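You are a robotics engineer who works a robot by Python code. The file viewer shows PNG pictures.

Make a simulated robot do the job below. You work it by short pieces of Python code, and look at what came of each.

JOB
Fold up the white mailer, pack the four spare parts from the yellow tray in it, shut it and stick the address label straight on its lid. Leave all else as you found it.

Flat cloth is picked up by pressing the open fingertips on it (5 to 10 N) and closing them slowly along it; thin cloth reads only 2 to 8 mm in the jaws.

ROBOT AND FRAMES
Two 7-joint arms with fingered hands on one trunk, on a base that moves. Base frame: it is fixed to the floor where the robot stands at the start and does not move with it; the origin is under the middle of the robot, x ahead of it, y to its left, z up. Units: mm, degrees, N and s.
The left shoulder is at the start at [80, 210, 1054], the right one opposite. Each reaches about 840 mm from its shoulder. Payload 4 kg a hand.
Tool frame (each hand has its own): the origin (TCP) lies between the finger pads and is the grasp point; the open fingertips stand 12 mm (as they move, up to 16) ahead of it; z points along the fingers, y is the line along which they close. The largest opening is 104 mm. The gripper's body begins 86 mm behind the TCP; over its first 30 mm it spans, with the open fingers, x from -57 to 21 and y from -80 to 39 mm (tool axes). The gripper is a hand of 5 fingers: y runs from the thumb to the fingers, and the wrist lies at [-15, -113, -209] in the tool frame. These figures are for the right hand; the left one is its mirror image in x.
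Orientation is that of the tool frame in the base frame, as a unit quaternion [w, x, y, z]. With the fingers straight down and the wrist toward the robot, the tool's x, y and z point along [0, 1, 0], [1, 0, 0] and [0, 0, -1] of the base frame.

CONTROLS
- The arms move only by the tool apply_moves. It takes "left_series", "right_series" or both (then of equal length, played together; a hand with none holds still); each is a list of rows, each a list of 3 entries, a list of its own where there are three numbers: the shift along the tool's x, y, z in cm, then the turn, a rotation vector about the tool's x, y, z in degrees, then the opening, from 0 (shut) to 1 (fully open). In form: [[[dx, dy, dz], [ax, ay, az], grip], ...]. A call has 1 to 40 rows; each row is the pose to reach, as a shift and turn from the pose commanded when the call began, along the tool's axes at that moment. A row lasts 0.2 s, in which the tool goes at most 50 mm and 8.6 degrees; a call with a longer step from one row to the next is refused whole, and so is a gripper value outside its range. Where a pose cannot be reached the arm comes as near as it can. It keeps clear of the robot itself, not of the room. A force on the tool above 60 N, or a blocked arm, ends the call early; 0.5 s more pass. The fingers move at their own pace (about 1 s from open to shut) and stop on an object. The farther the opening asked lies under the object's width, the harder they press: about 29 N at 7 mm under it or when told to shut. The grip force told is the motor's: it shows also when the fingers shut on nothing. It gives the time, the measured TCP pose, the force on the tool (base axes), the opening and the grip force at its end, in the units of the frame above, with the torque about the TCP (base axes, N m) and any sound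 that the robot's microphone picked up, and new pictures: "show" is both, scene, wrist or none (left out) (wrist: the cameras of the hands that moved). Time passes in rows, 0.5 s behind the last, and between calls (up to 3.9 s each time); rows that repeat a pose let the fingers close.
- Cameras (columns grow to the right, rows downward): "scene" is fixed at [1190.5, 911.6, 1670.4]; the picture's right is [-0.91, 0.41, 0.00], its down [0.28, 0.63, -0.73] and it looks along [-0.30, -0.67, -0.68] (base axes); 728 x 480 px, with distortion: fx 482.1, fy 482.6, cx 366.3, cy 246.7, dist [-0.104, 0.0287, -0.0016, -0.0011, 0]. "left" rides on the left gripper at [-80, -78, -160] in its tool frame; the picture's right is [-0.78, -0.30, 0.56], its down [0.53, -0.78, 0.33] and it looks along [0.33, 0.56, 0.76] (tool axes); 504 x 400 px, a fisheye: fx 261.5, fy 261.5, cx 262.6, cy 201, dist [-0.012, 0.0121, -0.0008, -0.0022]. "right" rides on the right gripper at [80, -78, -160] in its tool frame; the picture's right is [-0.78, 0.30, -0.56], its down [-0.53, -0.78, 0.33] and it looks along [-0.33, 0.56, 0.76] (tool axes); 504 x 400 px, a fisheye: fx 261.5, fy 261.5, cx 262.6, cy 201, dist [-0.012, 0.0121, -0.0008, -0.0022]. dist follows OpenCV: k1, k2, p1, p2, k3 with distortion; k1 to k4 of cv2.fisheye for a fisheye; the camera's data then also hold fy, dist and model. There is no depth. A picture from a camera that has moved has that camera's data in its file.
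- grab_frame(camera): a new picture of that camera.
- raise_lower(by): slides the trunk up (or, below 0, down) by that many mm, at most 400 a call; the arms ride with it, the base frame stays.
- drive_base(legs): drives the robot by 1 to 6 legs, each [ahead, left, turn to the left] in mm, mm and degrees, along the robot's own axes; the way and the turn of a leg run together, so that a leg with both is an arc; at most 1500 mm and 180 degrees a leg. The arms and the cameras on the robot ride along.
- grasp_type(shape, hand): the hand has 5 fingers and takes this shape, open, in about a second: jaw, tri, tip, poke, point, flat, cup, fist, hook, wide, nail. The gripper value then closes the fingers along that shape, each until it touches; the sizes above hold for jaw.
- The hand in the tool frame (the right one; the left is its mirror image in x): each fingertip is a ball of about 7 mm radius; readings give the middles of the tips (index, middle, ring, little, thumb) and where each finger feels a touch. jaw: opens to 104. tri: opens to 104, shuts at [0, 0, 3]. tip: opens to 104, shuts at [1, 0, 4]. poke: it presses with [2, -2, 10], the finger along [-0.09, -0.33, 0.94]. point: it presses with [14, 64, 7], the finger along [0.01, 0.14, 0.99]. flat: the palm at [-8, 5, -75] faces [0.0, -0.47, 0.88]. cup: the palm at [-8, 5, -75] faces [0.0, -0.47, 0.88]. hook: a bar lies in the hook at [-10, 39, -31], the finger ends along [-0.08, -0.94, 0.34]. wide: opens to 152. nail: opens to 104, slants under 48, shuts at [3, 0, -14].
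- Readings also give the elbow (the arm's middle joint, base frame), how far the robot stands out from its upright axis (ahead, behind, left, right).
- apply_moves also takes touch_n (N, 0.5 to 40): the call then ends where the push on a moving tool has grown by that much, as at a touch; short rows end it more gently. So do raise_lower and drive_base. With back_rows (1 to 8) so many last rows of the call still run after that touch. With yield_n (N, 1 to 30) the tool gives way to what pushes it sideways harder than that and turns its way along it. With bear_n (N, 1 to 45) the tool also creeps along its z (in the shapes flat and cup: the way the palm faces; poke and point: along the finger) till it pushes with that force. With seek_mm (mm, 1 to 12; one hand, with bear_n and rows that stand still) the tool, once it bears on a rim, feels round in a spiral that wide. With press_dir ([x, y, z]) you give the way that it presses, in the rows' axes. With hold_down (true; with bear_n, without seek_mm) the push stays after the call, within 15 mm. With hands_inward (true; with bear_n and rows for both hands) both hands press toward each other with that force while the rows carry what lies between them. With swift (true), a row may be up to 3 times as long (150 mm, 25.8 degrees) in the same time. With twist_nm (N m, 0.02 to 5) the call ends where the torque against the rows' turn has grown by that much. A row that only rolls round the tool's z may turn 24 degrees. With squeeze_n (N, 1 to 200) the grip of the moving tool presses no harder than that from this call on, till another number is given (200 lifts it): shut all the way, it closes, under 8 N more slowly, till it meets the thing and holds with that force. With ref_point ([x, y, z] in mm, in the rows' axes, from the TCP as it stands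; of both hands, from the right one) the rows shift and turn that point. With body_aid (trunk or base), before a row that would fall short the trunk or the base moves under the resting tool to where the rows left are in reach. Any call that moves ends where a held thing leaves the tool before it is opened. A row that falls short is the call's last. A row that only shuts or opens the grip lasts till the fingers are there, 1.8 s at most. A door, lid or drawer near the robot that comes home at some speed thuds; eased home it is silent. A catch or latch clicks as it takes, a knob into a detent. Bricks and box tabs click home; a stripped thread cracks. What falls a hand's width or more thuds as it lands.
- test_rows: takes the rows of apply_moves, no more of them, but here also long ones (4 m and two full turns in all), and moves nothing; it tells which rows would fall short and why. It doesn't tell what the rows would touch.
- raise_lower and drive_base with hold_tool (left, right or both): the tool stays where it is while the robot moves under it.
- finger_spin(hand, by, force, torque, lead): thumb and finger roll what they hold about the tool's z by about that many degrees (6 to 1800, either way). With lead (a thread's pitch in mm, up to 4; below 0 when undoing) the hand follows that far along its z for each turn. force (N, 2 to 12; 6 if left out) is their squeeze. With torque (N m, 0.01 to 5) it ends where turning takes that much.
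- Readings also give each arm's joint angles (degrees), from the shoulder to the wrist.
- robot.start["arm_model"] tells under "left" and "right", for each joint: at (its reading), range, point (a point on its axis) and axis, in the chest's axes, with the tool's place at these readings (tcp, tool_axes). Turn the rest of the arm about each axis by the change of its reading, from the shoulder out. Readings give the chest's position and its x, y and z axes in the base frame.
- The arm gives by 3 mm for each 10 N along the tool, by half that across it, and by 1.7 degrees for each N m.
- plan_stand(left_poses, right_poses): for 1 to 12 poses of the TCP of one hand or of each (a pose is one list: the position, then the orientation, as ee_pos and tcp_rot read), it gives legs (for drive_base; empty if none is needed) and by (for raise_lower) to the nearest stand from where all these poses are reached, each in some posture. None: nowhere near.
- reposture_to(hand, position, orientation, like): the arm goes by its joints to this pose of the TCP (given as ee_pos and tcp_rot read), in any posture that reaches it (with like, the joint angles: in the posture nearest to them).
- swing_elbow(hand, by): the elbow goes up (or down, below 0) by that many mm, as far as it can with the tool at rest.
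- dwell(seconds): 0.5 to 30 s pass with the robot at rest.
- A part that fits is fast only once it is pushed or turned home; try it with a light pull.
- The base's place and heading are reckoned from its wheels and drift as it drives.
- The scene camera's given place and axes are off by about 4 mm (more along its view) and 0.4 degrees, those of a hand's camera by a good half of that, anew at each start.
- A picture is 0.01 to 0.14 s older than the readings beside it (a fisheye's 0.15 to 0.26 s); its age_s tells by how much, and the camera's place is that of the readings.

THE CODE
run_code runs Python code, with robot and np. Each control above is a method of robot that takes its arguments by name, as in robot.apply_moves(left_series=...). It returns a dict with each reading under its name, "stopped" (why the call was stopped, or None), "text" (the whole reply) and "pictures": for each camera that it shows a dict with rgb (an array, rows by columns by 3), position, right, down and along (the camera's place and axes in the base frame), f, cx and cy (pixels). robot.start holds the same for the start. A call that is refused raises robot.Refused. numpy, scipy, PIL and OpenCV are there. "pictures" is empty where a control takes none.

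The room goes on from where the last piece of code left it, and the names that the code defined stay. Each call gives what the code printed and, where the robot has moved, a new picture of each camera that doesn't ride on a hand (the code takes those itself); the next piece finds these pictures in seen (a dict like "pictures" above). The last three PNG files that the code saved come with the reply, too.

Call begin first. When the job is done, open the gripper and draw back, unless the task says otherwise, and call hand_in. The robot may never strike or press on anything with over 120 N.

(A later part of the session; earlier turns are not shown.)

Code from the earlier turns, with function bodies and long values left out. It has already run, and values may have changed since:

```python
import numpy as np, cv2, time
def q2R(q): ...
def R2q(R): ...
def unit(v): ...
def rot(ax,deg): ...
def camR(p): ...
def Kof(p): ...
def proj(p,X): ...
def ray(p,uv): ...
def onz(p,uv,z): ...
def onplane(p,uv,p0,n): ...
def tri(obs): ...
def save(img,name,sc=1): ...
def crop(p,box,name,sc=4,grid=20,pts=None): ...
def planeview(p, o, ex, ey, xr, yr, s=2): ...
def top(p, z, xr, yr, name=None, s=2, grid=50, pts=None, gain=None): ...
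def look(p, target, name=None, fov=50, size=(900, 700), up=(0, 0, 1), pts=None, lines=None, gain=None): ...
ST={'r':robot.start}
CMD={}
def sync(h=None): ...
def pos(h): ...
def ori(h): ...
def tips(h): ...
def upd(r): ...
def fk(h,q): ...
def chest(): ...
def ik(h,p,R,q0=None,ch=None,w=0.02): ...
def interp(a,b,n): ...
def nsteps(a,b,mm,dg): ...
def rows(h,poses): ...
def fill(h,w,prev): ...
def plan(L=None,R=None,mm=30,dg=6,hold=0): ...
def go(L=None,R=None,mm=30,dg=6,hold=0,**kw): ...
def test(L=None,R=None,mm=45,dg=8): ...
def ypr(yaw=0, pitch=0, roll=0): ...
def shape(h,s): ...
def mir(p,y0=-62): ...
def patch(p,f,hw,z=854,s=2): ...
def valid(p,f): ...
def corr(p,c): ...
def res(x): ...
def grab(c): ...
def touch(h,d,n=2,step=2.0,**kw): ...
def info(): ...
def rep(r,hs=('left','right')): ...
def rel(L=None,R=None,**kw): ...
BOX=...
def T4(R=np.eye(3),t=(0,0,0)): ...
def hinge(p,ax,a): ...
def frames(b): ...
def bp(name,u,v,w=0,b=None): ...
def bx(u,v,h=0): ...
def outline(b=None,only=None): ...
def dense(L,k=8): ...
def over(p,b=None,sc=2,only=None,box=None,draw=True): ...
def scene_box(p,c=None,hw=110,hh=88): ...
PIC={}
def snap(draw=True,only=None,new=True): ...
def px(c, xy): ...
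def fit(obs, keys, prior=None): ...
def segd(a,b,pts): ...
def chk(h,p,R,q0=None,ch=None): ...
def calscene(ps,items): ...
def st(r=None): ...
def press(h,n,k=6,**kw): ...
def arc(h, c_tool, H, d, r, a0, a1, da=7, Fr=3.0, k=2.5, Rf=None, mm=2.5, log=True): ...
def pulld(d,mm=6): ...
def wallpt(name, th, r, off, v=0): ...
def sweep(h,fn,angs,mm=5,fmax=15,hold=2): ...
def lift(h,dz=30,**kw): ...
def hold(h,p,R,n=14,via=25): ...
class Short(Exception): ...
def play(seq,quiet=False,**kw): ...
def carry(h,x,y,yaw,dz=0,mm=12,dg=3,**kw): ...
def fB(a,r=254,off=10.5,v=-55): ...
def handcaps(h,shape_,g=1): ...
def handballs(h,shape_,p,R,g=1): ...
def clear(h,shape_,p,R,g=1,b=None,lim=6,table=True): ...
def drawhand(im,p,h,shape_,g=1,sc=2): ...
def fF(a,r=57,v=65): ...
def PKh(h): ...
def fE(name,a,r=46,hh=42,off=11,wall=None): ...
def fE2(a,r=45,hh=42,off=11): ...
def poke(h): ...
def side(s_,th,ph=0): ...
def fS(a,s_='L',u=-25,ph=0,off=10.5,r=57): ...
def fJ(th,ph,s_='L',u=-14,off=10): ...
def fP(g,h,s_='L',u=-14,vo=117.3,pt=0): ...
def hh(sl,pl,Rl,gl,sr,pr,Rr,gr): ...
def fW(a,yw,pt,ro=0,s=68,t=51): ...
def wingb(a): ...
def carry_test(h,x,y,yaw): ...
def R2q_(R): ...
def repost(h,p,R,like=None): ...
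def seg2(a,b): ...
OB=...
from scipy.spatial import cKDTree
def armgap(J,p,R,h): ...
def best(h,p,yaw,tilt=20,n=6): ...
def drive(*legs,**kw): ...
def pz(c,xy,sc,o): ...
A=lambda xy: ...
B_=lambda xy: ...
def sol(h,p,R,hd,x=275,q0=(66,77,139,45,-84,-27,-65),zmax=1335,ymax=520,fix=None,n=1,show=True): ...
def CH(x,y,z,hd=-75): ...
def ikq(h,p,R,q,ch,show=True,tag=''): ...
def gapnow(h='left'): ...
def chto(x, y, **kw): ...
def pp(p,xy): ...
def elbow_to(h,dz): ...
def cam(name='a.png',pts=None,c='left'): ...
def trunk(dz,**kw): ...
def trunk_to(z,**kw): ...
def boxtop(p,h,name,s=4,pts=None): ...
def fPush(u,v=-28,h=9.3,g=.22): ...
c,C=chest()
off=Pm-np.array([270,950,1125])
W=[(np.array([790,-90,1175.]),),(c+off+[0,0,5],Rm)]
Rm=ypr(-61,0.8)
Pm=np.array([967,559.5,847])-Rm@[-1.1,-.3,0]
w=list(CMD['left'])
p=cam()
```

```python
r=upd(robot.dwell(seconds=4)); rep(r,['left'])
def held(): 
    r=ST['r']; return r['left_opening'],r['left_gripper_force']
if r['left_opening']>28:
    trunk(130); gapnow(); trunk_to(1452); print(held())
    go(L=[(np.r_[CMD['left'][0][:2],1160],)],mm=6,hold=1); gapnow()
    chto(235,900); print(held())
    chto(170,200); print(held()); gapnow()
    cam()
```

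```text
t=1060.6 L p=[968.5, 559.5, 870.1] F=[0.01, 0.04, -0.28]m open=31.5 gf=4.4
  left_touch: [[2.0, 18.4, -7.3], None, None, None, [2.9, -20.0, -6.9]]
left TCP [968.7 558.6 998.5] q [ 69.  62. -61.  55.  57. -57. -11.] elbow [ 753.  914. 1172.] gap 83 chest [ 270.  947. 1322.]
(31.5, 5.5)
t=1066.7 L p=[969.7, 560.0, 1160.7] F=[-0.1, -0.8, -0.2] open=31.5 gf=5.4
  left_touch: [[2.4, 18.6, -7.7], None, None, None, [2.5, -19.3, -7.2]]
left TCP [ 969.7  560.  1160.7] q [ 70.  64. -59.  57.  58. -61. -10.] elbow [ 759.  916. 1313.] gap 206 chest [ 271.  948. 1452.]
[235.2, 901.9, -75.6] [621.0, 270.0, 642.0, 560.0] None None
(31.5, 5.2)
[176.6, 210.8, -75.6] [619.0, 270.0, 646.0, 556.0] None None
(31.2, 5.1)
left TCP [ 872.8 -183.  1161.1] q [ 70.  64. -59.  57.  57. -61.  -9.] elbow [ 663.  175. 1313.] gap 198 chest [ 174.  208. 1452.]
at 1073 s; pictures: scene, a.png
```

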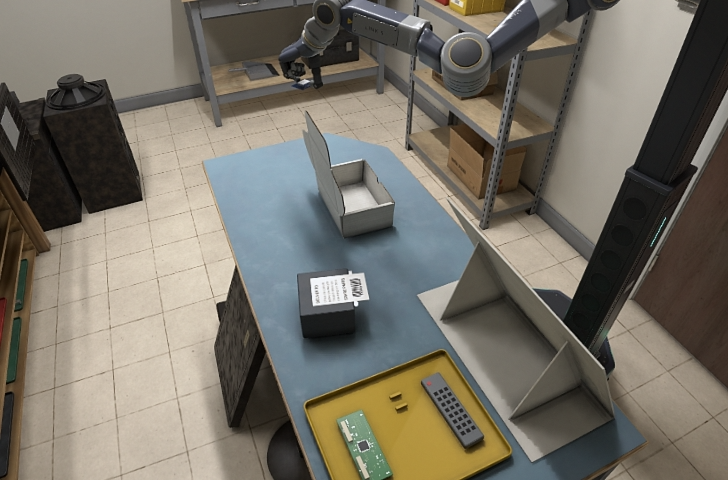

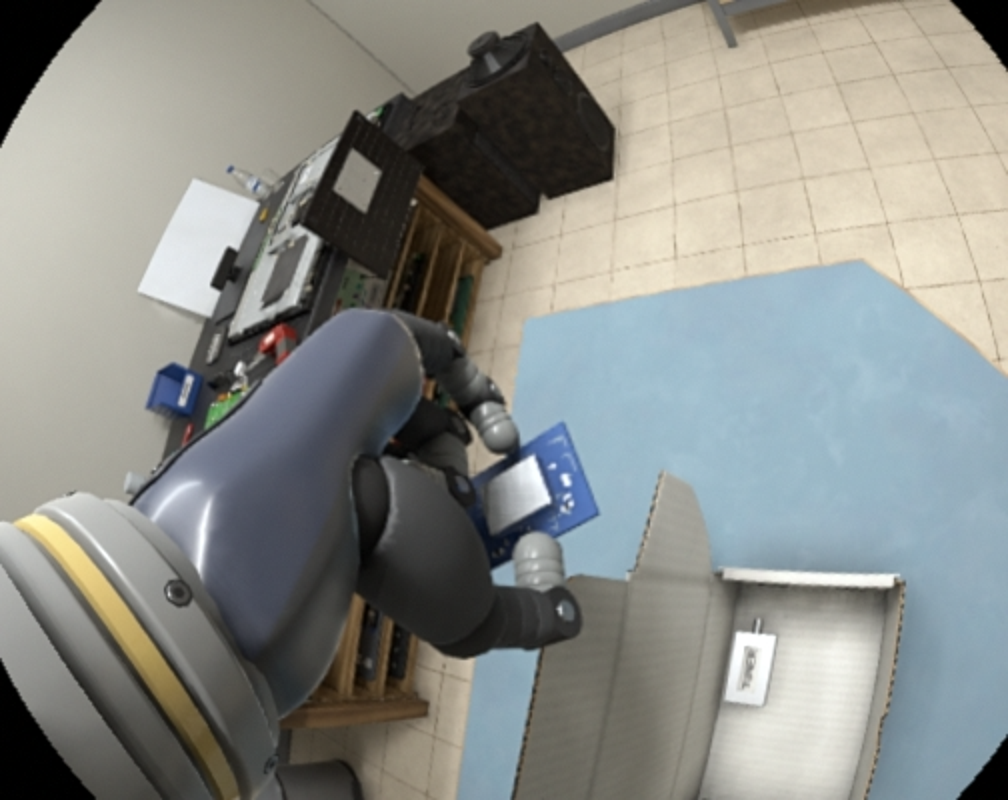

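```python
Rpl=ypr(BOX['yaw']-90,0.8); Ppl=bx(2,28,-6)
print(clear('left','nail',Ppl,Rpl,lim=14))
W=[(np.array([790,-130,1160.]),ypr(-75,.8)),(Ppl+[-15,0,300],Rpl)]
q=ST['r']['left_joint angles']; c,C=chest()
for w in W: q=ikq('left',*w,q,(c,C))
ikq('left',Ppl,Rpl,q,(c-[0,0,250],C))
r=test(L=W)
if 'every row' in r['text']:
    go(L=W,mm=12,dg=3,hold=2); gapnow()
    trunk(-170,touch_n=4); gapnow(); print(held())
    PIC['left']=grab('left'); over(PIC['left']).save('a.png'); boxtop(PIC['left'],0,'b.png')
```

```text
t2-base:-1 t0-IL:-0 t1-base:-0 i2-base:0 t2-table:1 t1-table:2 i2-table:2 i1-base:5 i1-table:7 t1-IL:8 t0-SL:8 t0-FL:9 t0-BL:10 t0-PL:10 t2-IL:10 palm-LID:13 palm-B:13 m1-base:14
 [ 790. -130. 1160.] q [ 84.  56. -64.  80.  62. -69. -18.] err 0.0 0.0 elbow [ 635.  237. 1277.] gap 160
 [ 795.  -27. 1147.] q [ 97.  53. -62.  78.  76. -80. -50.] err 0.0 0.0 elbow [ 608.  288. 1266.] gap 161
 [810. -27. 847.] q [ 96.  50. -63.  70.  75. -75. -57.] err 0.0 0.0 elbow [ 602.  279. 1005.] gap 28
every row is in reach
left fingertips at the last pose, as now bent (base frame): [[793.0, -48.0, 1160.0], [805.0, -22.0, 1205.0], [821.0, -21.0, 1211.0], [833.0, -20.0, 1217.0], [795.0, -1.0, 1162.0]]
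t=1079.5 L p=[796.1, -25.9, 1146.4] F=[-0.38, 0.48, 0.36]m open=31.2 gf=5.3
  left_touch: [[1.9, 18.8, -7.2], None, None, None, [1.3, -19.6, -7.5]]
left TCP [ 796.1  -25.9 1146.4] q [ 98.  53. -62.  79.  76. -80. -50.] elbow [ 608.  292. 1264.] gap 160 chest [ 174.  209. 1451.]
left TCP [795.1 -26.3 978.2] q [ 98.  54. -63.  79.  77. -80. -50.] elbow [ 609.  293. 1099.] gap 60 chest [ 175.  209. 1284.]
(31.9, 5.2)
at 1091 s; pictures: scene, a.png, b.png
```

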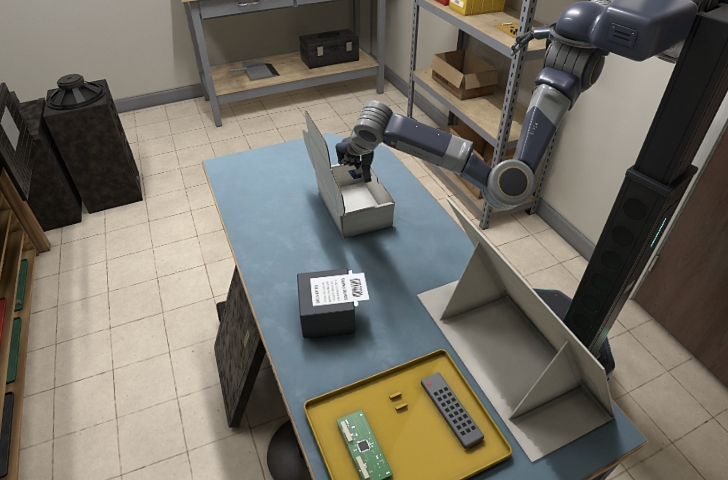

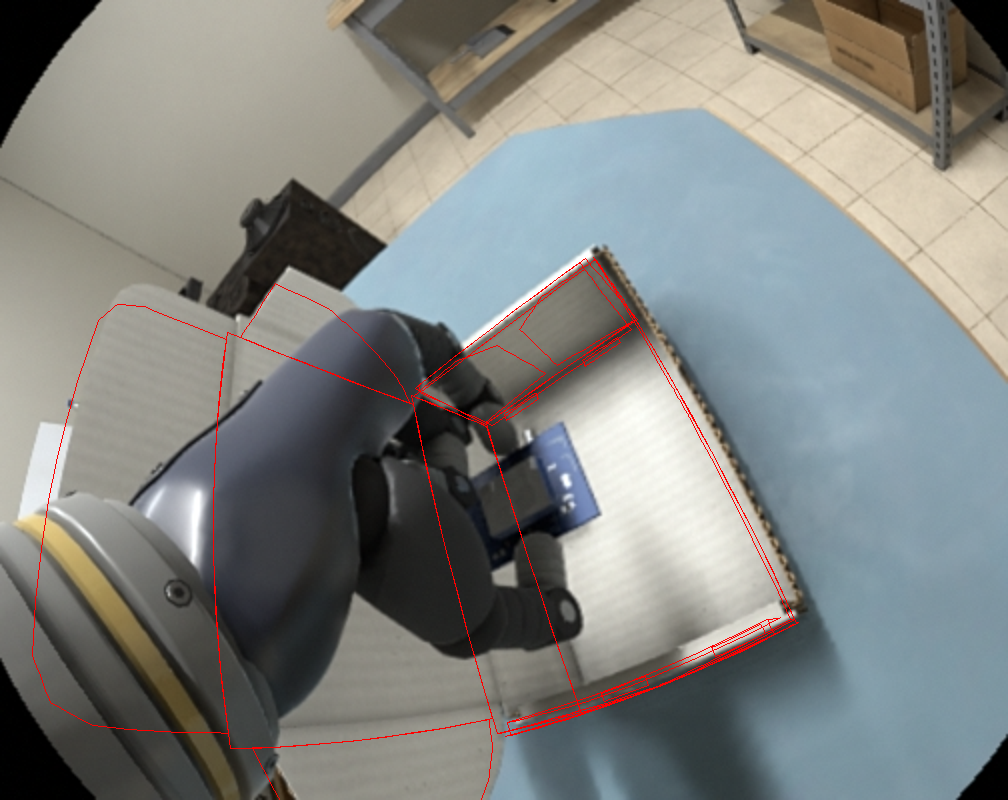

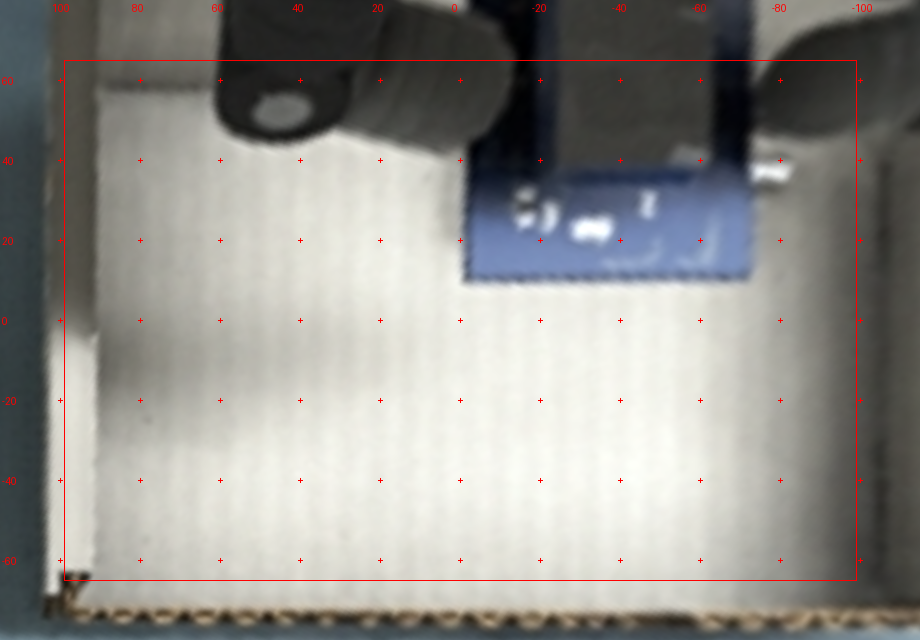

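```python
chto(190,90,hold_tool='left'); gapnow(); print(held())
PIC['left']=grab('left'); BOX.update(x=800,y=-61); over(PIC['left']).save('a.png'); boxtop(PIC['left'],0,'b.png'); boxtop(PIC['left'],74,'c.png')
```

```text
[191.1, 93.7, -75.4] [487.0, 270.0, 662.0, 556.0] None None
left TCP [797.  -24.7 977.3] q [ 107.   41.  -42.   85.   66. -101.  -64.] elbow [ 562.  176. 1046.] gap 127 chest [ 190.   91. 1283.]
(32.0, 4.9)
at 1096 s; pictures: scene, a.png, b.png, c.png
```

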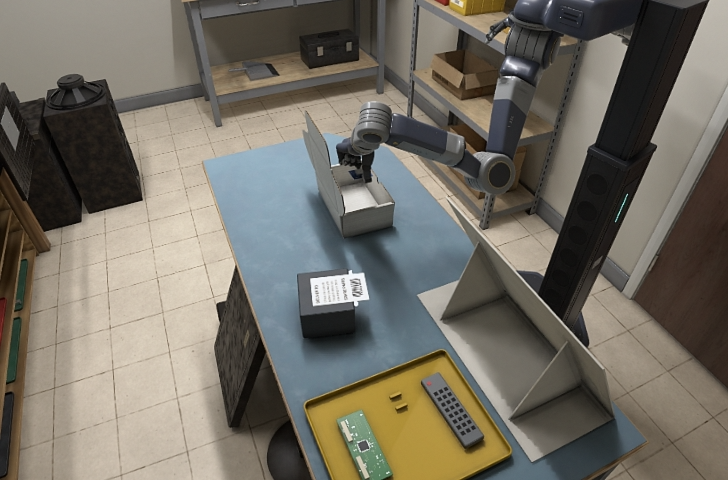

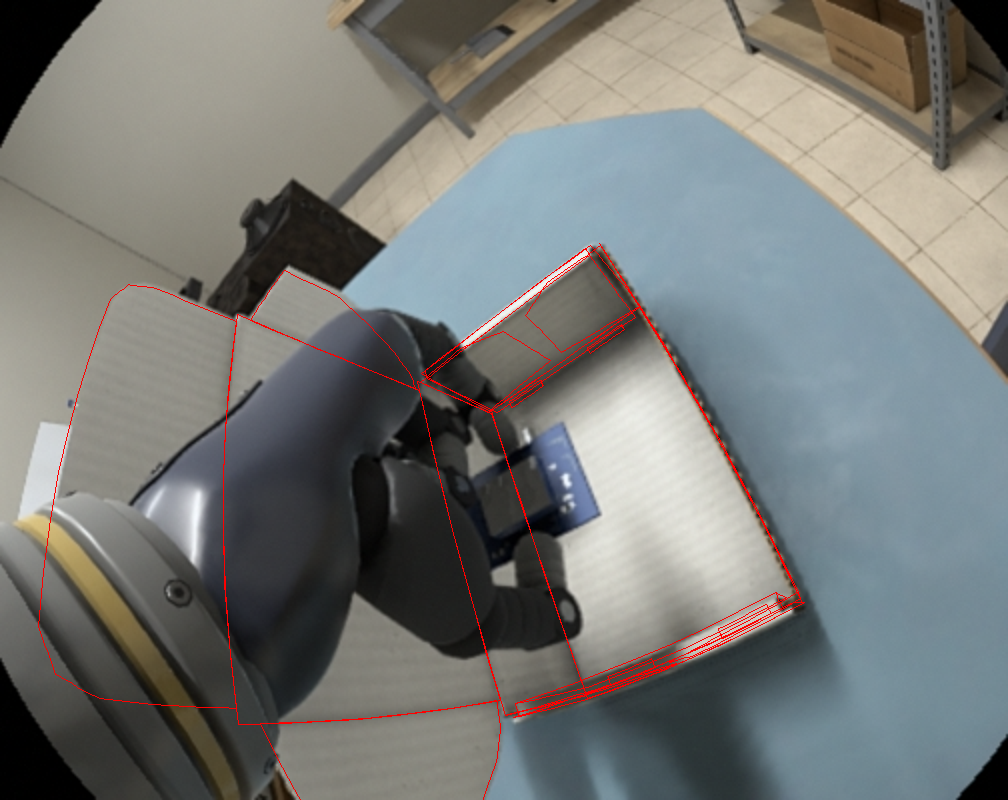

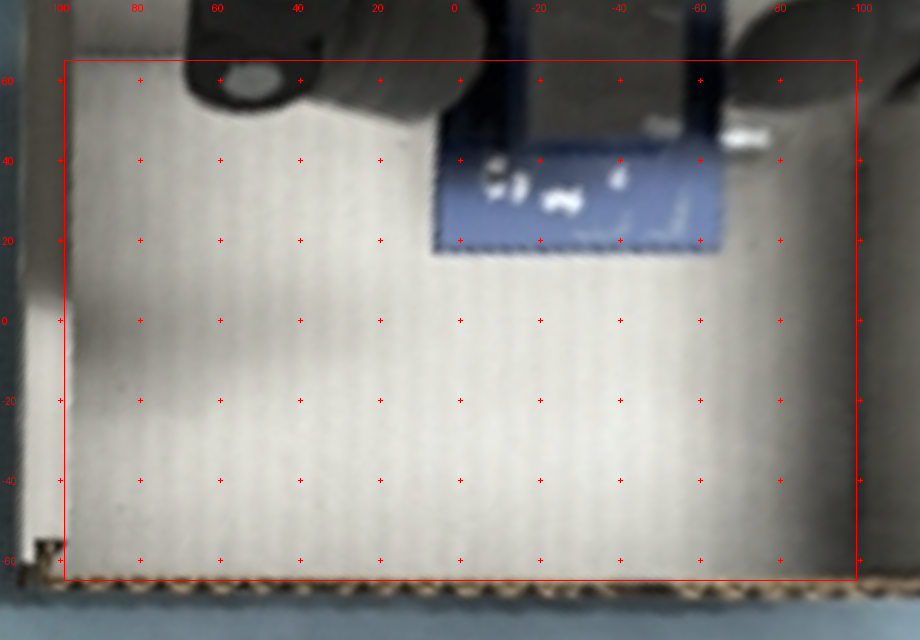

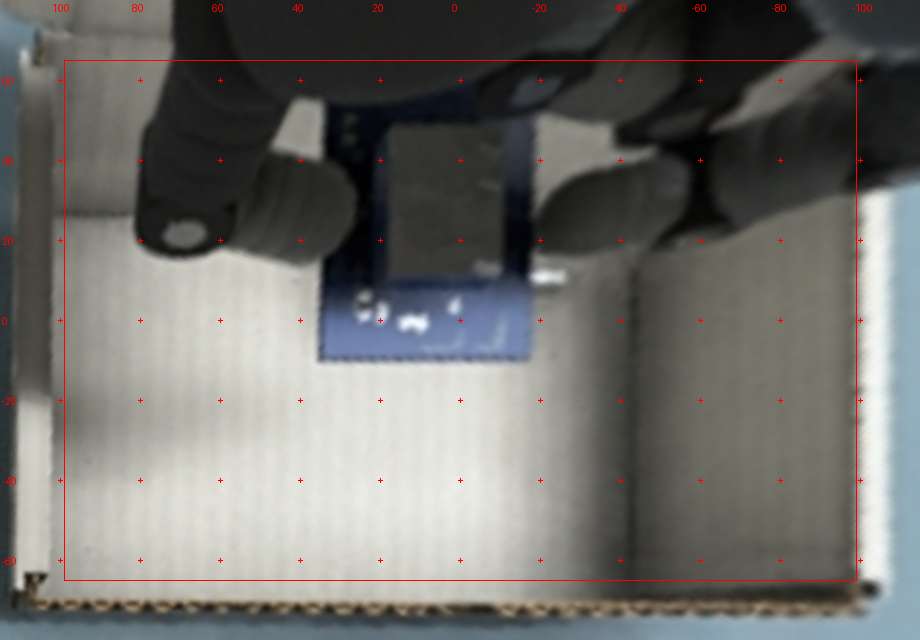

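```python
BOX.update(y=-59.5)
Rpl=ypr(BOX['yaw']-90,0.8); Ppl=bx(2,22,-6)
print(clear('left','nail',Ppl,Rpl,lim=12))
r=test(L=[(Ppl+[0,0,100],Rpl),(Ppl,)])
go(L=[(Ppl+[0,0,100],Rpl),(Ppl+[0,0,10],)],mm=8,hold=2); gapnow()
r=touch('left',[0,0,-16],n=1.5,step=1.2)
go(L=[(None,None,.40)],hold=4)
go(L=[(CMD['left'][0]+[0,0,15],)],mm=4,hold=1)
go(L=[(CMD['left'][0]+[0,0,45],)],mm=8,hold=2)
PIC['left']=grab('left'); over(PIC['left'],draw=False).save('a.png'); boxtop(PIC['left'],2,'b.png')
```

```text
t2-base:-1 t1-base:-0 i2-base:0 t2-table:1 t1-table:2 i2-table:2 i1-base:5 t0-IL:6 i1-table:7
every row is in reach
left fingertips at the last pose, as now bent (base frame): [[799.0, -61.0, 860.0], [811.0, -35.0, 905.0], [827.0, -33.0, 911.0], [839.0, -33.0, 917.0], [801.0, -13.0, 861.0]]
t=1101.9 L p=[801.8, -37.4, 856.3] F=[0.18, -0.13, -0.23]m open=32.0 gf=5.2
  left_touch: [[3.9, 18.1, -6.7], None, None, None, [1.3, -20.9, -6.8]]
left TCP [801.8 -37.4 856.3] q [ 94.  28. -26.  72.  50. -93. -83.] elbow [ 528.  116. 1010.] gap 144 chest [ 191.   92. 1283.]
t=1104.6 STOP: stopped in row 11 (left hand): the force on the tool changed by as much as was asked; the commanded pose now l
L p=[801.4, -37.8, 846.4] F=[-0.2, 1.3, 2.4] open=32.4 gf=4.8
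  left_touch: [[2.1, 17.5, -8.2], None, None, None, [1.8, -20.1, -5.9]]
t=1106.4 L p=[801.0, -37.5, 846.5] F=[0.05, 0.12, 0.53]m open=42.1 gf=0.0
  left_touch: [None, None, None, None, [3.2, -23.3, -6.4]]
t=1107.7 L p=[801.5, -38.6, 861.6] F=[0.5, 0.6, -0.2] open=42.2 gf=0.1
t=1109.7 L p=[801.3, -38.8, 906.7] F=[0.04, 0.05, 0.09]m open=42.2 gf=0.1
at 1110 s; pictures: scene, a.png, b.png
```

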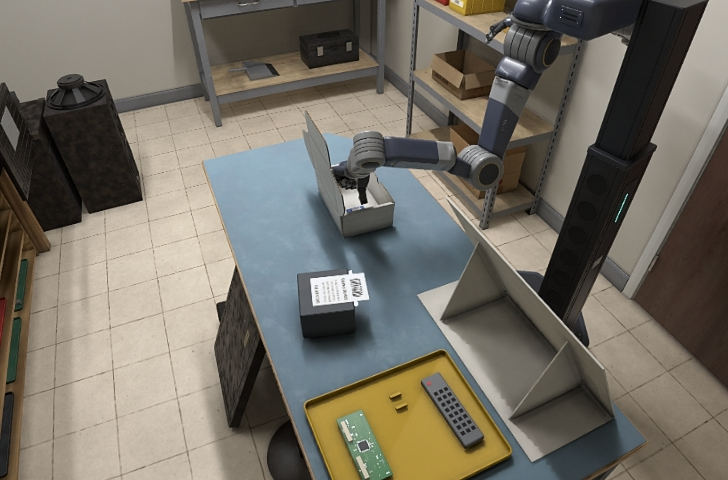

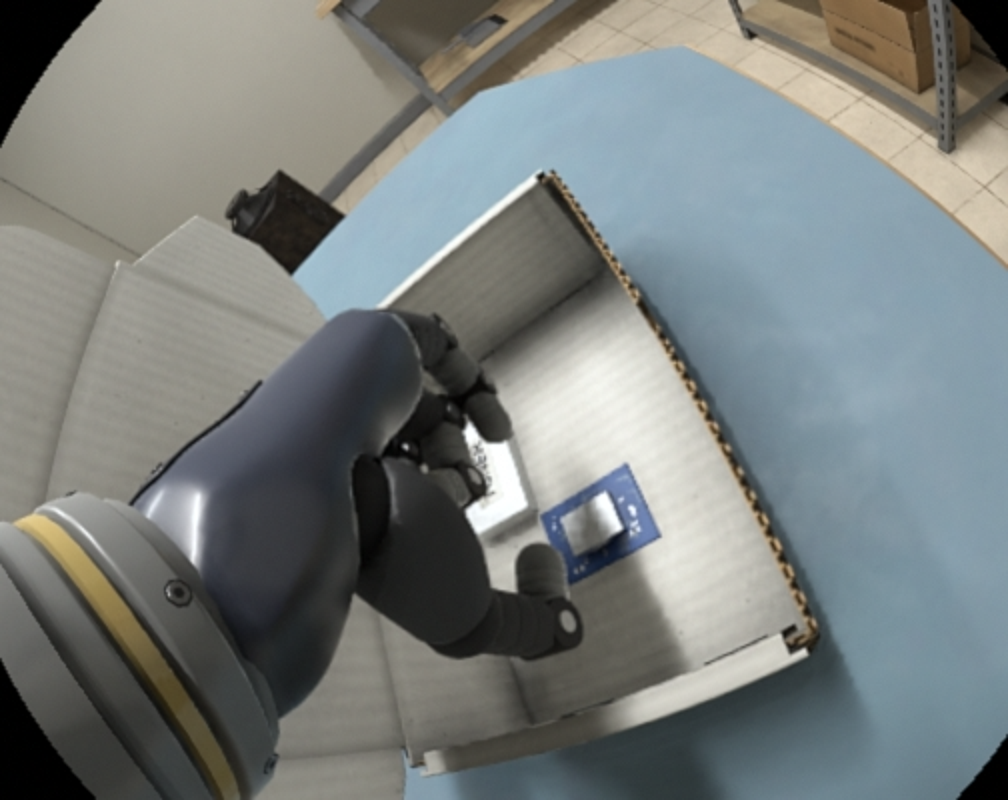

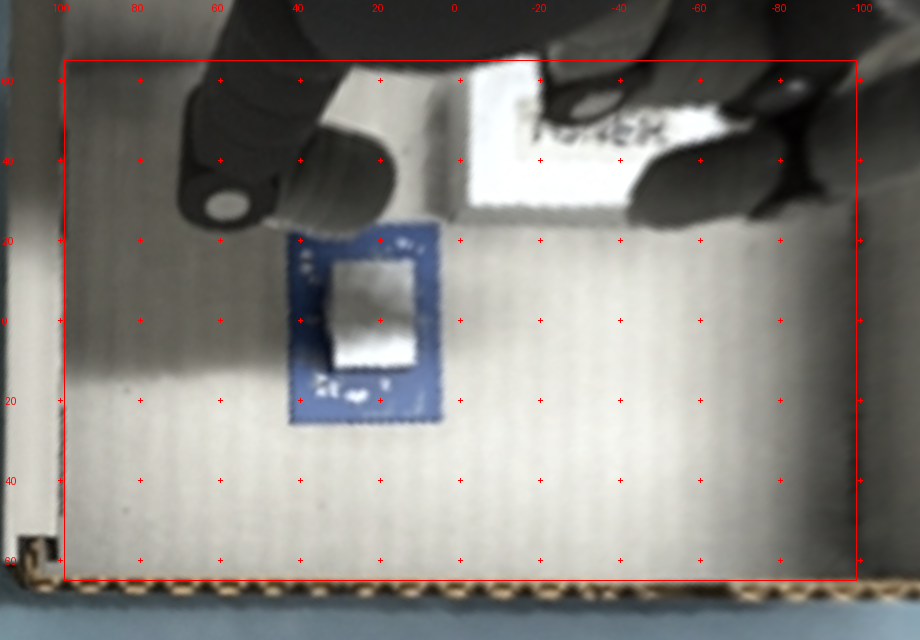

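```python
go(L=[(bx(-8,10,110),Rpl)],mm=10,hold=1,quiet=True)
shape('left','tip'); go(L=[(None,None,.03)],hold=5,quiet=True); print(ST['r']['left_fingertips'])
fp=lambda u:fPush(u,v=23+(u+24)*.06,h=11.3,g=.03)
for u in (-24,0,19): print(clear('left','tip',*fp(u),lim=10))
w=fp(-25); test(L=[(w[0]+[0,0,40],w[1]),w,fp(0),fp(19)])
go(L=[(w[0]+[0,0,40],w[1])],mm=10,hold=1,quiet=True); go(L=[w],mm=5,hold=2)
ok=sweep('left',fp,[-12,2,12,19],fmax=2.5,mm=4)
go(L=[fp(14),(fp(0)[0]+[0,0,60],fp(0)[1],.7)],mm=8,hold=2)
PIC['left']=grab('left'); over(PIC['left'],draw=False).save('a.png'); boxtop(PIC['left'],2,'b.png')
```

```text
[[-1.2, 9.2, 3.7], [8.8, -3.6, -46.8], [25.6, -6.8, -55.5], [36.8, -7.7, -60.8], [0.3, -10.4, 2.8]]
i2-base:3 t2-base:4 i2-table:5 t2-table:6
i2-base:3 t2-base:4 i2-table:5 t2-table:6
i2-base:3 t2-base:4 i2-table:5 t2-table:6
every row is in reach
left fingertips at the last pose, as now bent (base frame): [[819.0, -44.0, 863.0], [814.0, -31.0, 914.0], [827.0, -28.0, 927.0], [836.0, -28.0, 935.0], [821.0, -25.0, 864.0]]
t=1122.8 L p=[775.6, -36.7, 865.8] F=[0.18, -0.09, 0.25]m open=3.1 gf=0.1
a -12 F [0.  0.2 0. ] |F| 0.2 e [-0.6  0.2  0.5] [] | o [0.29, -0.08, -0.1] 
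a 2 F [-0.1  0.1  1.3] |F| 1.3 e [-1.3  0.4  1.2] [(0, [-3.5, 9.8, 11.8]), (4, [-1.7, -12.7, 12.1])] | o [-0.08, -0.09, 0.01] 
a 12 F [-1.1  0.4  3.6] |F| 3.8 e [-0.6 -0.1  0.6] [(4, [-2.9, -12.7, 11.9])] | o [0.42, -0.23, -0.13] 
t=1130.4 L p=[801.8, -36.7, 927.3] F=[-0.07, -0.04, -0.03]m open=72.9 gf=0.0
at 1130 s; pictures: scene, a.png, b.png
```

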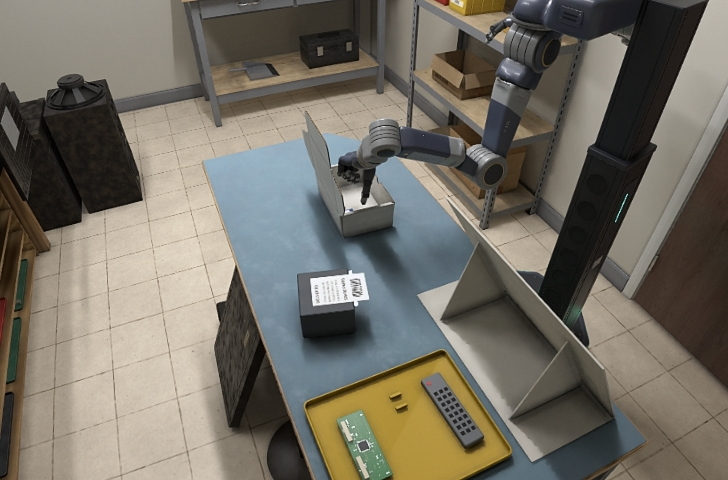

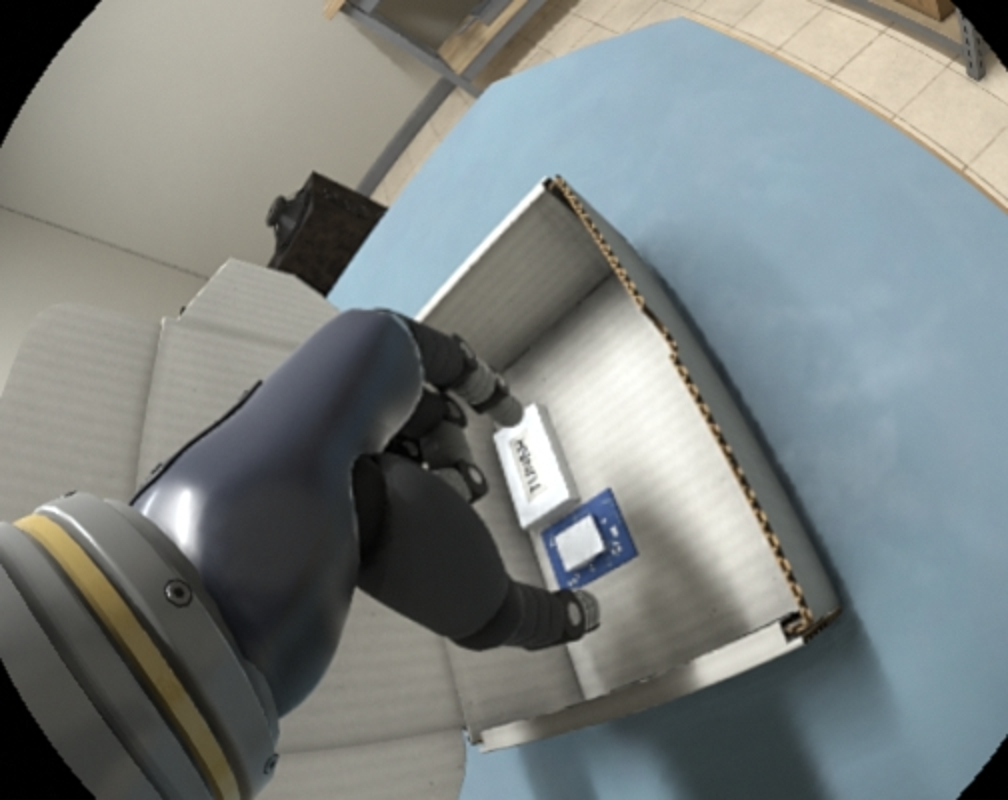

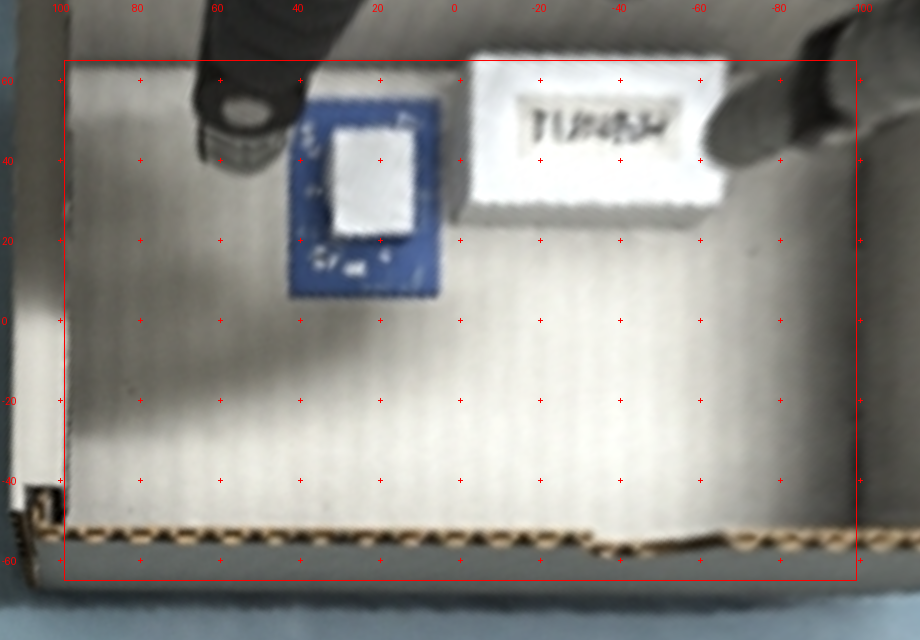

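```python
fp=lambda u:fPush(u,v=23,h=10.3,g=.03)
w=fp(7); go(L=[(w[0]+[0,0,30],w[1],.03)],mm=10,hold=3,quiet=True); go(L=[w],mm=5,hold=2)
ok=sweep('left',fp,[15,21],fmax=6,mm=3)
go(L=[(fp(17)[0]+[0,0,8],fp(17)[1]),(fp(0)[0]+[0,0,70],fp(0)[1],.7)],mm=8,hold=2)
PIC['left']=grab('left'); boxtop(PIC['left'],2,'b.png')
go(L=[(bx(-15,0,150),ypr(BOX['yaw']-90,0,0),1)],mm=15,hold=1,quiet=True); shape('left','jaw'); trunk_to(1452)
Pr=np.array([878,566,866.])
for yw in (182,):
    for q0 in [(84,79,-136,37,-44,89,18),(80,80,-135,38,138,-90,-158)]:
        for hd in (-75,-90): sol('left',Pr,ypr(yw,0),hd,x=265,q0=q0,ymax=1000,zmax=1400)
for hd in (-75,-90):
    for ro in (-15,-25): sol('left',Pr,ypr(182,0,ro),hd,x=265,q0=(80,80,-90,50,100,-70,-130),ymax=1050,zmax=1400); sol('left',Pr,ypr(182,0,-ro),hd,x=265,q0=(80,80,-90,50,100,-70,-130),ymax=1050,zmax=1400)
```

```text
t=1136.0 L p=[806.8, -35.3, 866.8] F=[-0.46, 0.38, 0.55]m open=2.1 gf=0.2
  left_touch: [None, None, None, None, [0.3, -12.1, 11.8]]
a 15 F [-0.9 -0.3  1.5] |F| 1.8 e [-0.5 -0.5 -1.1] [(4, [-1.2, -12.2, 11.8])] | o [-0.11, -0.49, -0.14] 
a 21 F [-1.5  0.   3.5] |F| 3.8 e [-0.7 -0.5  1.1] [(0, [-3.8, 10.3, 11.7])] | o [0.11, -0.08, -0.07] 
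t=1141.0 L p=[800.1, -36.5, 934.2] F=[0.27, 0.15, 0.17]m open=73.6 gf=0.0
  -75 [  84.   78. -135.   38.  -44.   89.   20.  622. 1303.] cost 21 err 0 0 gap 73 (array([ 778.,  664., 1257.]), array([ 992.,  555., 1076.]))
  -90 [  94.   83. -140.   36.  -36.   91.   21.  707. 1271.] cost 51 err 0 0 gap 67 (array([ 772.,  665., 1250.]), array([ 991.,  555., 1076.]))
  -75 [  80.   80. -134.   38.  138.  -89. -157.  656. 1293.] cost 26 err 0 0 gap 73 (array([ 782.,  678., 1253.]), array([ 992.,  555., 1076.]))
  -90 [  94.   83. -138.   36.  144.  -91. -158.  717. 1267.] cost 57 err 0 0 gap 65 (array([ 773.,  672., 1246.]), array([ 991.,  555., 1076.]))
  -75 [  83.   80. -138.   37.  128.  -93. -152.  568. 1289.] cost 37 err 0 0 gap 68 (array([ 780.,  604., 1250.]), array([ 993.,  501., 1065.]))
  -75 [  79.   79. -131.   38.  147.  -85. -163.  731. 1286.] cost 48 err 0 0 gap 66 (array([ 783.,  747., 1243.]), array([ 989.,  609., 1073.]))
  -75 [  84.   80. -142.   37.  124.  -96. -149.  515. 1277.] cost 64 err 0 0 gap 61 (array([ 780.,  555., 1242.]), array([ 994.,  468., 1050.]))
  -75 [  70.   85.  -88.   39.  127.  -98. -140.  894. 1100.] cost 8 err 0 0 gap 81 (array([ 787.,  868., 1073.]), array([ 989.,  645., 1062.]))
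  -90 [  95.   84. -143.   36.  136.  -95. -152.  643. 1261.] cost 74 err 0 0 gap 61 (array([ 773.,  602., 1243.]), array([ 993.,  501., 1065.]))
  -90 [  94.   82. -133.   36.  150.  -88. -165.  778. 1268.] cost 85 err 0 0 gap 58 (array([ 772.,  736., 1238.]), array([ 989.,  609., 1073.]))
  -90 [  96.   83. -143.   36.  128.  -98. -149.  592. 1253.] cost 115 err 0 0 gap 51 (array([ 771.,  560., 1231.]), array([ 993.,  468., 1051.]))
  -90 [  86.   84.  -86.   37.  125. -101. -142.  932. 1100.] cost 26 err 0 0 gap 71 (array([ 774.,  856., 1069.]), array([ 988.,  646., 1062.]))
at 1146 s; pictures: scene, b.png
```

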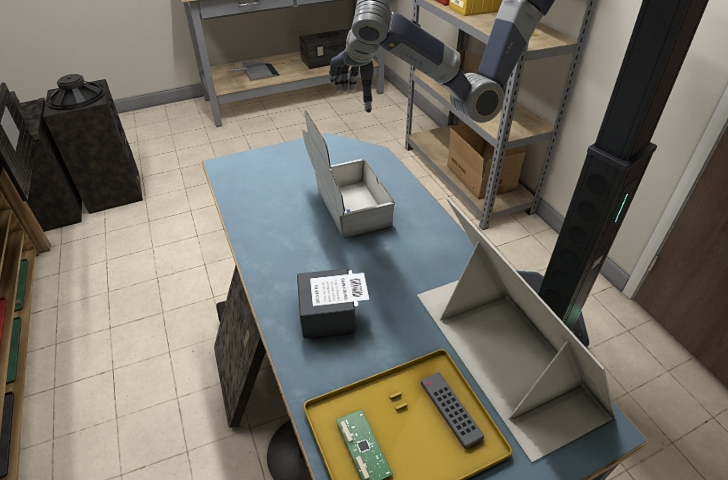

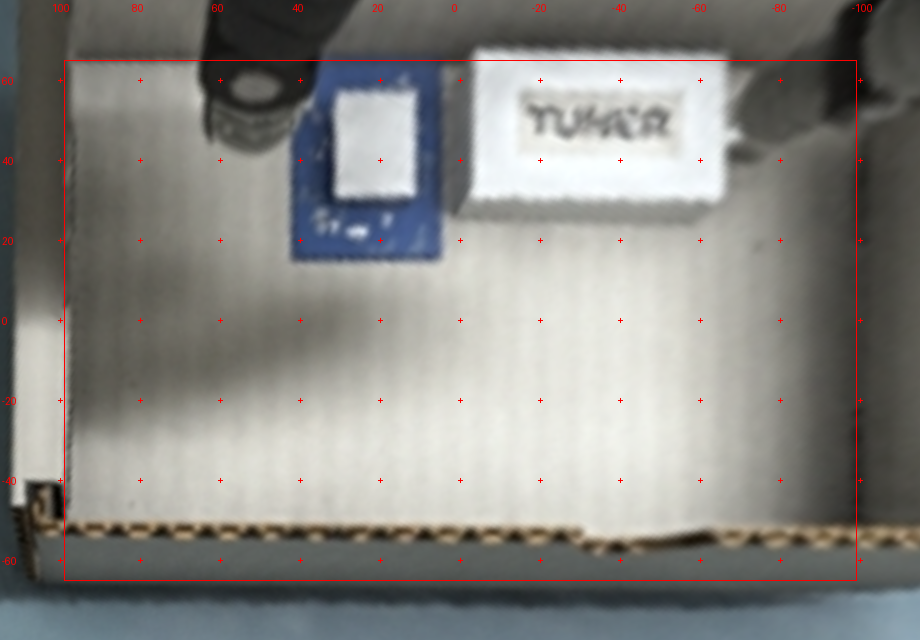

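```python
Rr=ypr(-178,0); q=[80,80,-134,38,138,-89,-157]
for dz in (0,50,100,150): q=ikq('left',Pr+[0,0,dz],Rr,q,CH(265,656,1293))
go(L=[(np.array([780,-60,1175.]),)],hold=1,quiet=True)
c,C=chest(); a,B,J=fk('left',q); print((C@a+c).round(),c)
try: repost('left',C@a+c,C@B,like=q)
except Exception as e: print(e)
gapnow()
```

```text
[878. 566. 866.] q [  80.   79. -134.   37.  138.  -89. -157.] err 0.0 0.0 elbow [ 782.  678. 1252.] gap 72
 [878. 566. 916.] q [  83.   87. -133.   45.  139.  -91. -154.] err 0.0 0.0 elbow [ 783.  693. 1291.] gap 105
 [878. 566. 966.] q [  85.   94. -131.   51.  141.  -94. -151.] err 0.0 0.0 elbow [ 779.  704. 1326.] gap 136
 [ 878.  566. 1016.] q [  87.  100. -129.   54.  143.  -98. -149.] err 0.0 0.0 elbow [ 771.  711. 1357.] gap 144
[ 802.   -4. 1173.] [ 189.7   91.2 1450.6]
t=1154.2 L p=[801.0, -4.9, 1173.8] F=[0.3, 0.2, 0.3] open=95.9 gf=0.0
left elbow [694.7, 159.0, 1497.7] q [89.9, 96.5, -120.9, 55.2, 135.4, -100.1, -146.1] tips [[743.1, -0.3, 1171.9], [860.5, -3.3, 1171.4]]
right elbow [-246.9, -149.2, 1334.1] q [76.5, 66.7, -86.4, 135.3, 47.9, -64.1, 39.6] tips [[179.9, -391.2, 1273.9], [111.7, -298.5, 1245.4]]
left TCP [ 801.    -4.9 1173.8] q [  90.   96. -121.   55.  135. -100. -146.] elbow [ 697.  159. 1498.] gap 312 chest [ 191.   91. 1454.]
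at 1154 s; pictures: scene
```

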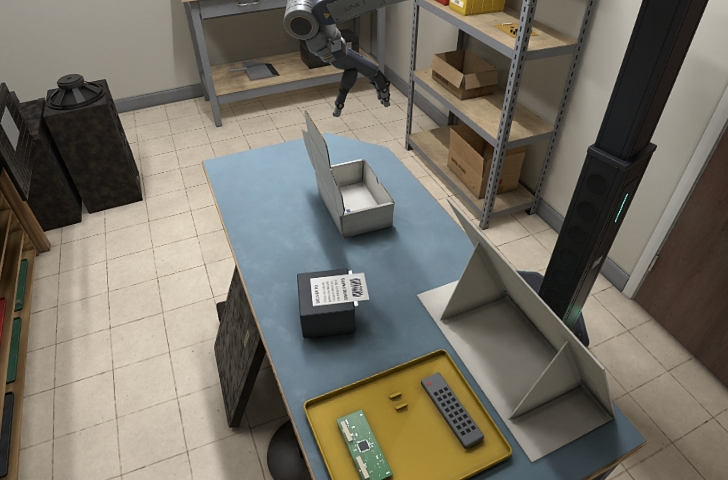

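```python
OB[:,0]-=4; OB[:,1]-=4; KT=cKDTree(OB)
go(L=[(None,None,.62)],hold=2,quiet=True)
chto(235,650); chto(262,652); gapnow()
go(L=[(np.r_[Pr[:2],1100],Rr)],mm=20,hold=1,quiet=True); gapnow()
go(L=[(np.r_[Pr[:2],1030],Rr)],mm=20,hold=1,quiet=True); gapnow()
if ST['r']['left_joint angles'][2]>-130: elbow_to('left',40); gapnow()
trunk(-90,touch_n=5); gapnow()
p=cam(); top(p,872,(820,940),(470,670),'b.png',s=5,grid=10,pts=tips('left')); PR1=p
```

```text
[234.1, 647.1, -75.6] [485.0, 270.0, 738.0, 554.0] None None
[261.8, 647.7, -75.7] [488.0, 270.0, 740.0, 553.0] None None
left TCP [ 874.5  551.5 1171.3] q [  90.   96. -121.   55.  135. -100. -146.] elbow [ 770.  714. 1496.] gap 228 chest [ 264.  648. 1453.]
left TCP [ 876.2  565.2 1101.2] q [  90.   89. -124.   50.  132.  -96. -150.] elbow [ 772.  713. 1452.] gap 182 chest [ 263.  648. 1448.]
left TCP [ 876.7  566.6 1031. ] q [  87.   78. -122.   41.  125.  -93. -154.] elbow [ 771.  698. 1394.] gap 150 chest [ 262.  648. 1445.]
left TCP [ 876.5  566.1 1031.1] q [  80.   85. -146.   41.  150.  -87. -161.] elbow [ 783.  662. 1436.] gap 150 chest [ 262.  650. 1448.]
left TCP [876.1 566.1 941. ] q [  80.   84. -145.   40.  149.  -87. -161.] elbow [ 782.  661. 1347.] gap 140 chest [ 262.  649. 1360.]
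at 1172 s; pictures: scene, a.png, b.png
```

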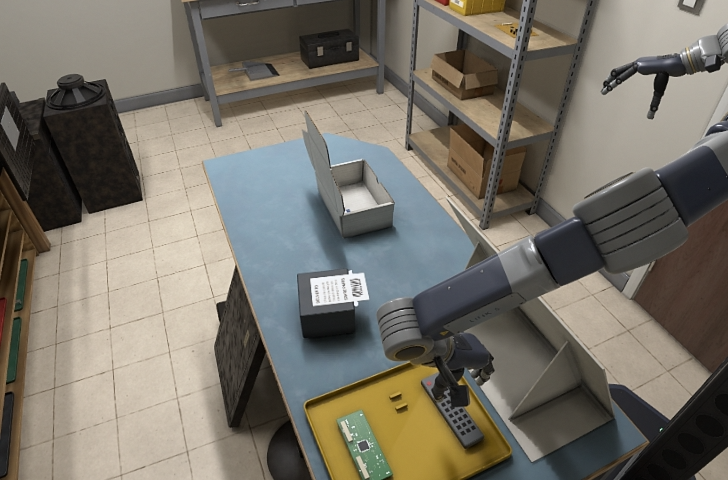

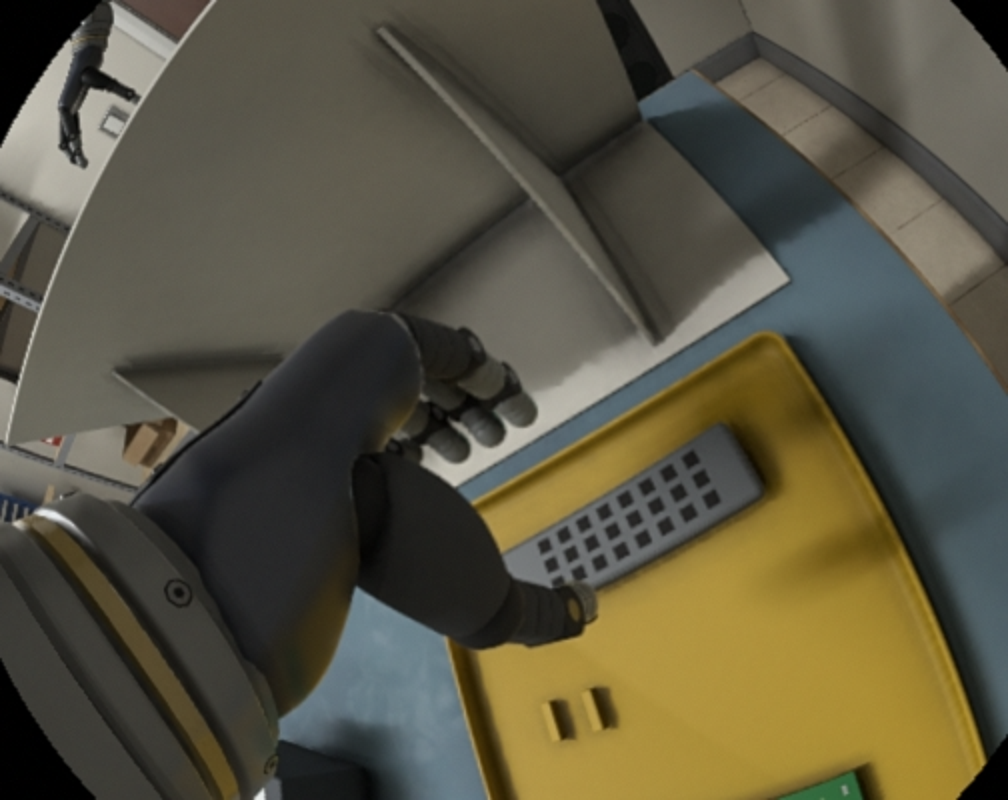

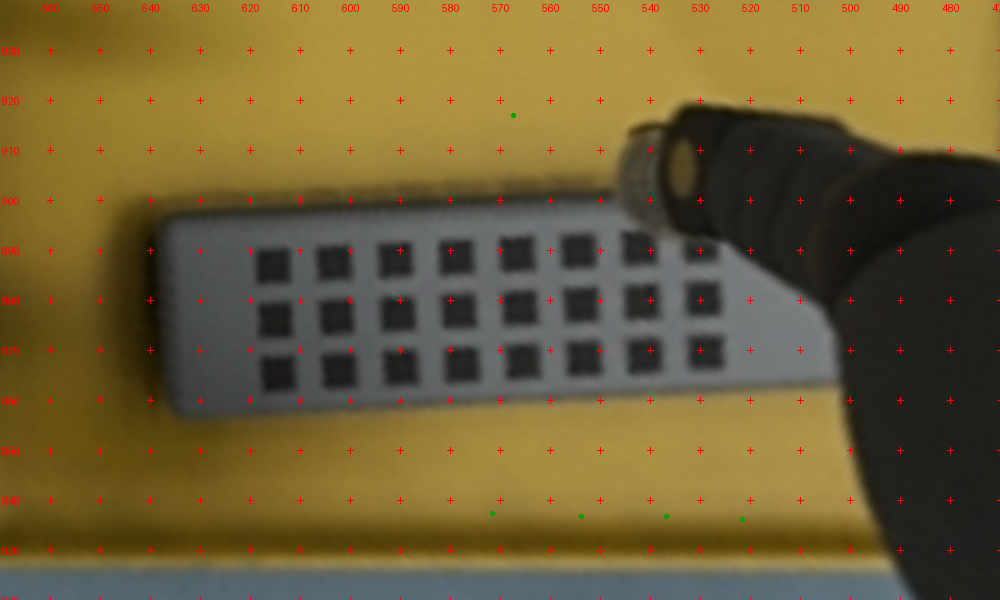

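```python
Rr=ypr(-177.5,0); Pr=np.array([879,565,868.5])
go(L=[(np.r_[Pr[:2],941],Rr,.55)],mm=5,hold=2,quiet=True); gapnow()
trunk(-58,touch_n=4); gapnow()
go(L=[(np.r_[Pr[:2],880],Rr)],mm=5,hold=2,quiet=True)
p=cam('b.png'); print(tips('left'))
r=go(L=[(Pr,Rr)],mm=3,touch_n=3); gapnow()
if not r['stopped']:
    go(L=[(None,None,.44)],hold=2,quiet=True,squeeze_n=16)
    go(L=[(None,None,0)],hold=5,squeeze_n=16)
    trunk(30); rep(upd(robot.dwell(seconds=1)),['left'])
cam()
```

```text
left TCP [878.5 564.6 941.7] q [  80.   83. -145.   38.  150.  -88. -160.] elbow [ 782.  657. 1341.] gap 139 chest [ 262.  649. 1360.]
left TCP [878.7 565.2 883.3] q [  80.   83. -144.   38.  148.  -89. -160.] elbow [ 782.  660. 1281.] gap 95 chest [ 262.  648. 1301.]
[[841.3 570.9 875.3]
 [842.2 553.2 875.2]
 [843.9 537.8 879.7]
 [841.  521.5 891.2]
 [913.7 567.3 877. ]]
t=1181.5 L p=[878.2, 565.1, 869.3] F=[-0.5, -0.4, -0.2] open=56.6 gf=0.1
left TCP [878.2 565.1 869.3] q [  82.   80. -136.   37.  140.  -89. -158.] elbow [ 778.  671. 1258.] gap 77 chest [ 262.  648. 1297.]
t=1184.4 L p=[878.2, 565.0, 869.0] F=[-0.12, -0.22, -0.09]m open=36.4 gf=15.4
  left_touch: [[-5.7, 20.5, 3.9], [10.9, 19.9, 4.4], [28.6, 19.5, 1.0], None, [-0.7, -20.4, 2.7]]
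t=1186.5 L p=[879.9, 565.0, 898.4] F=[0.07, -0.12, -0.76]m open=36.2 gf=15.8
  left_touch: [[-5.6, 21.2, 3.8], [11.1, 20.6, 4.0], [26.8, 20.2, 0.4], None, [-0.2, -20.3, 2.6]]
at 1186 s; pictures: scene, b.png, a.png
```

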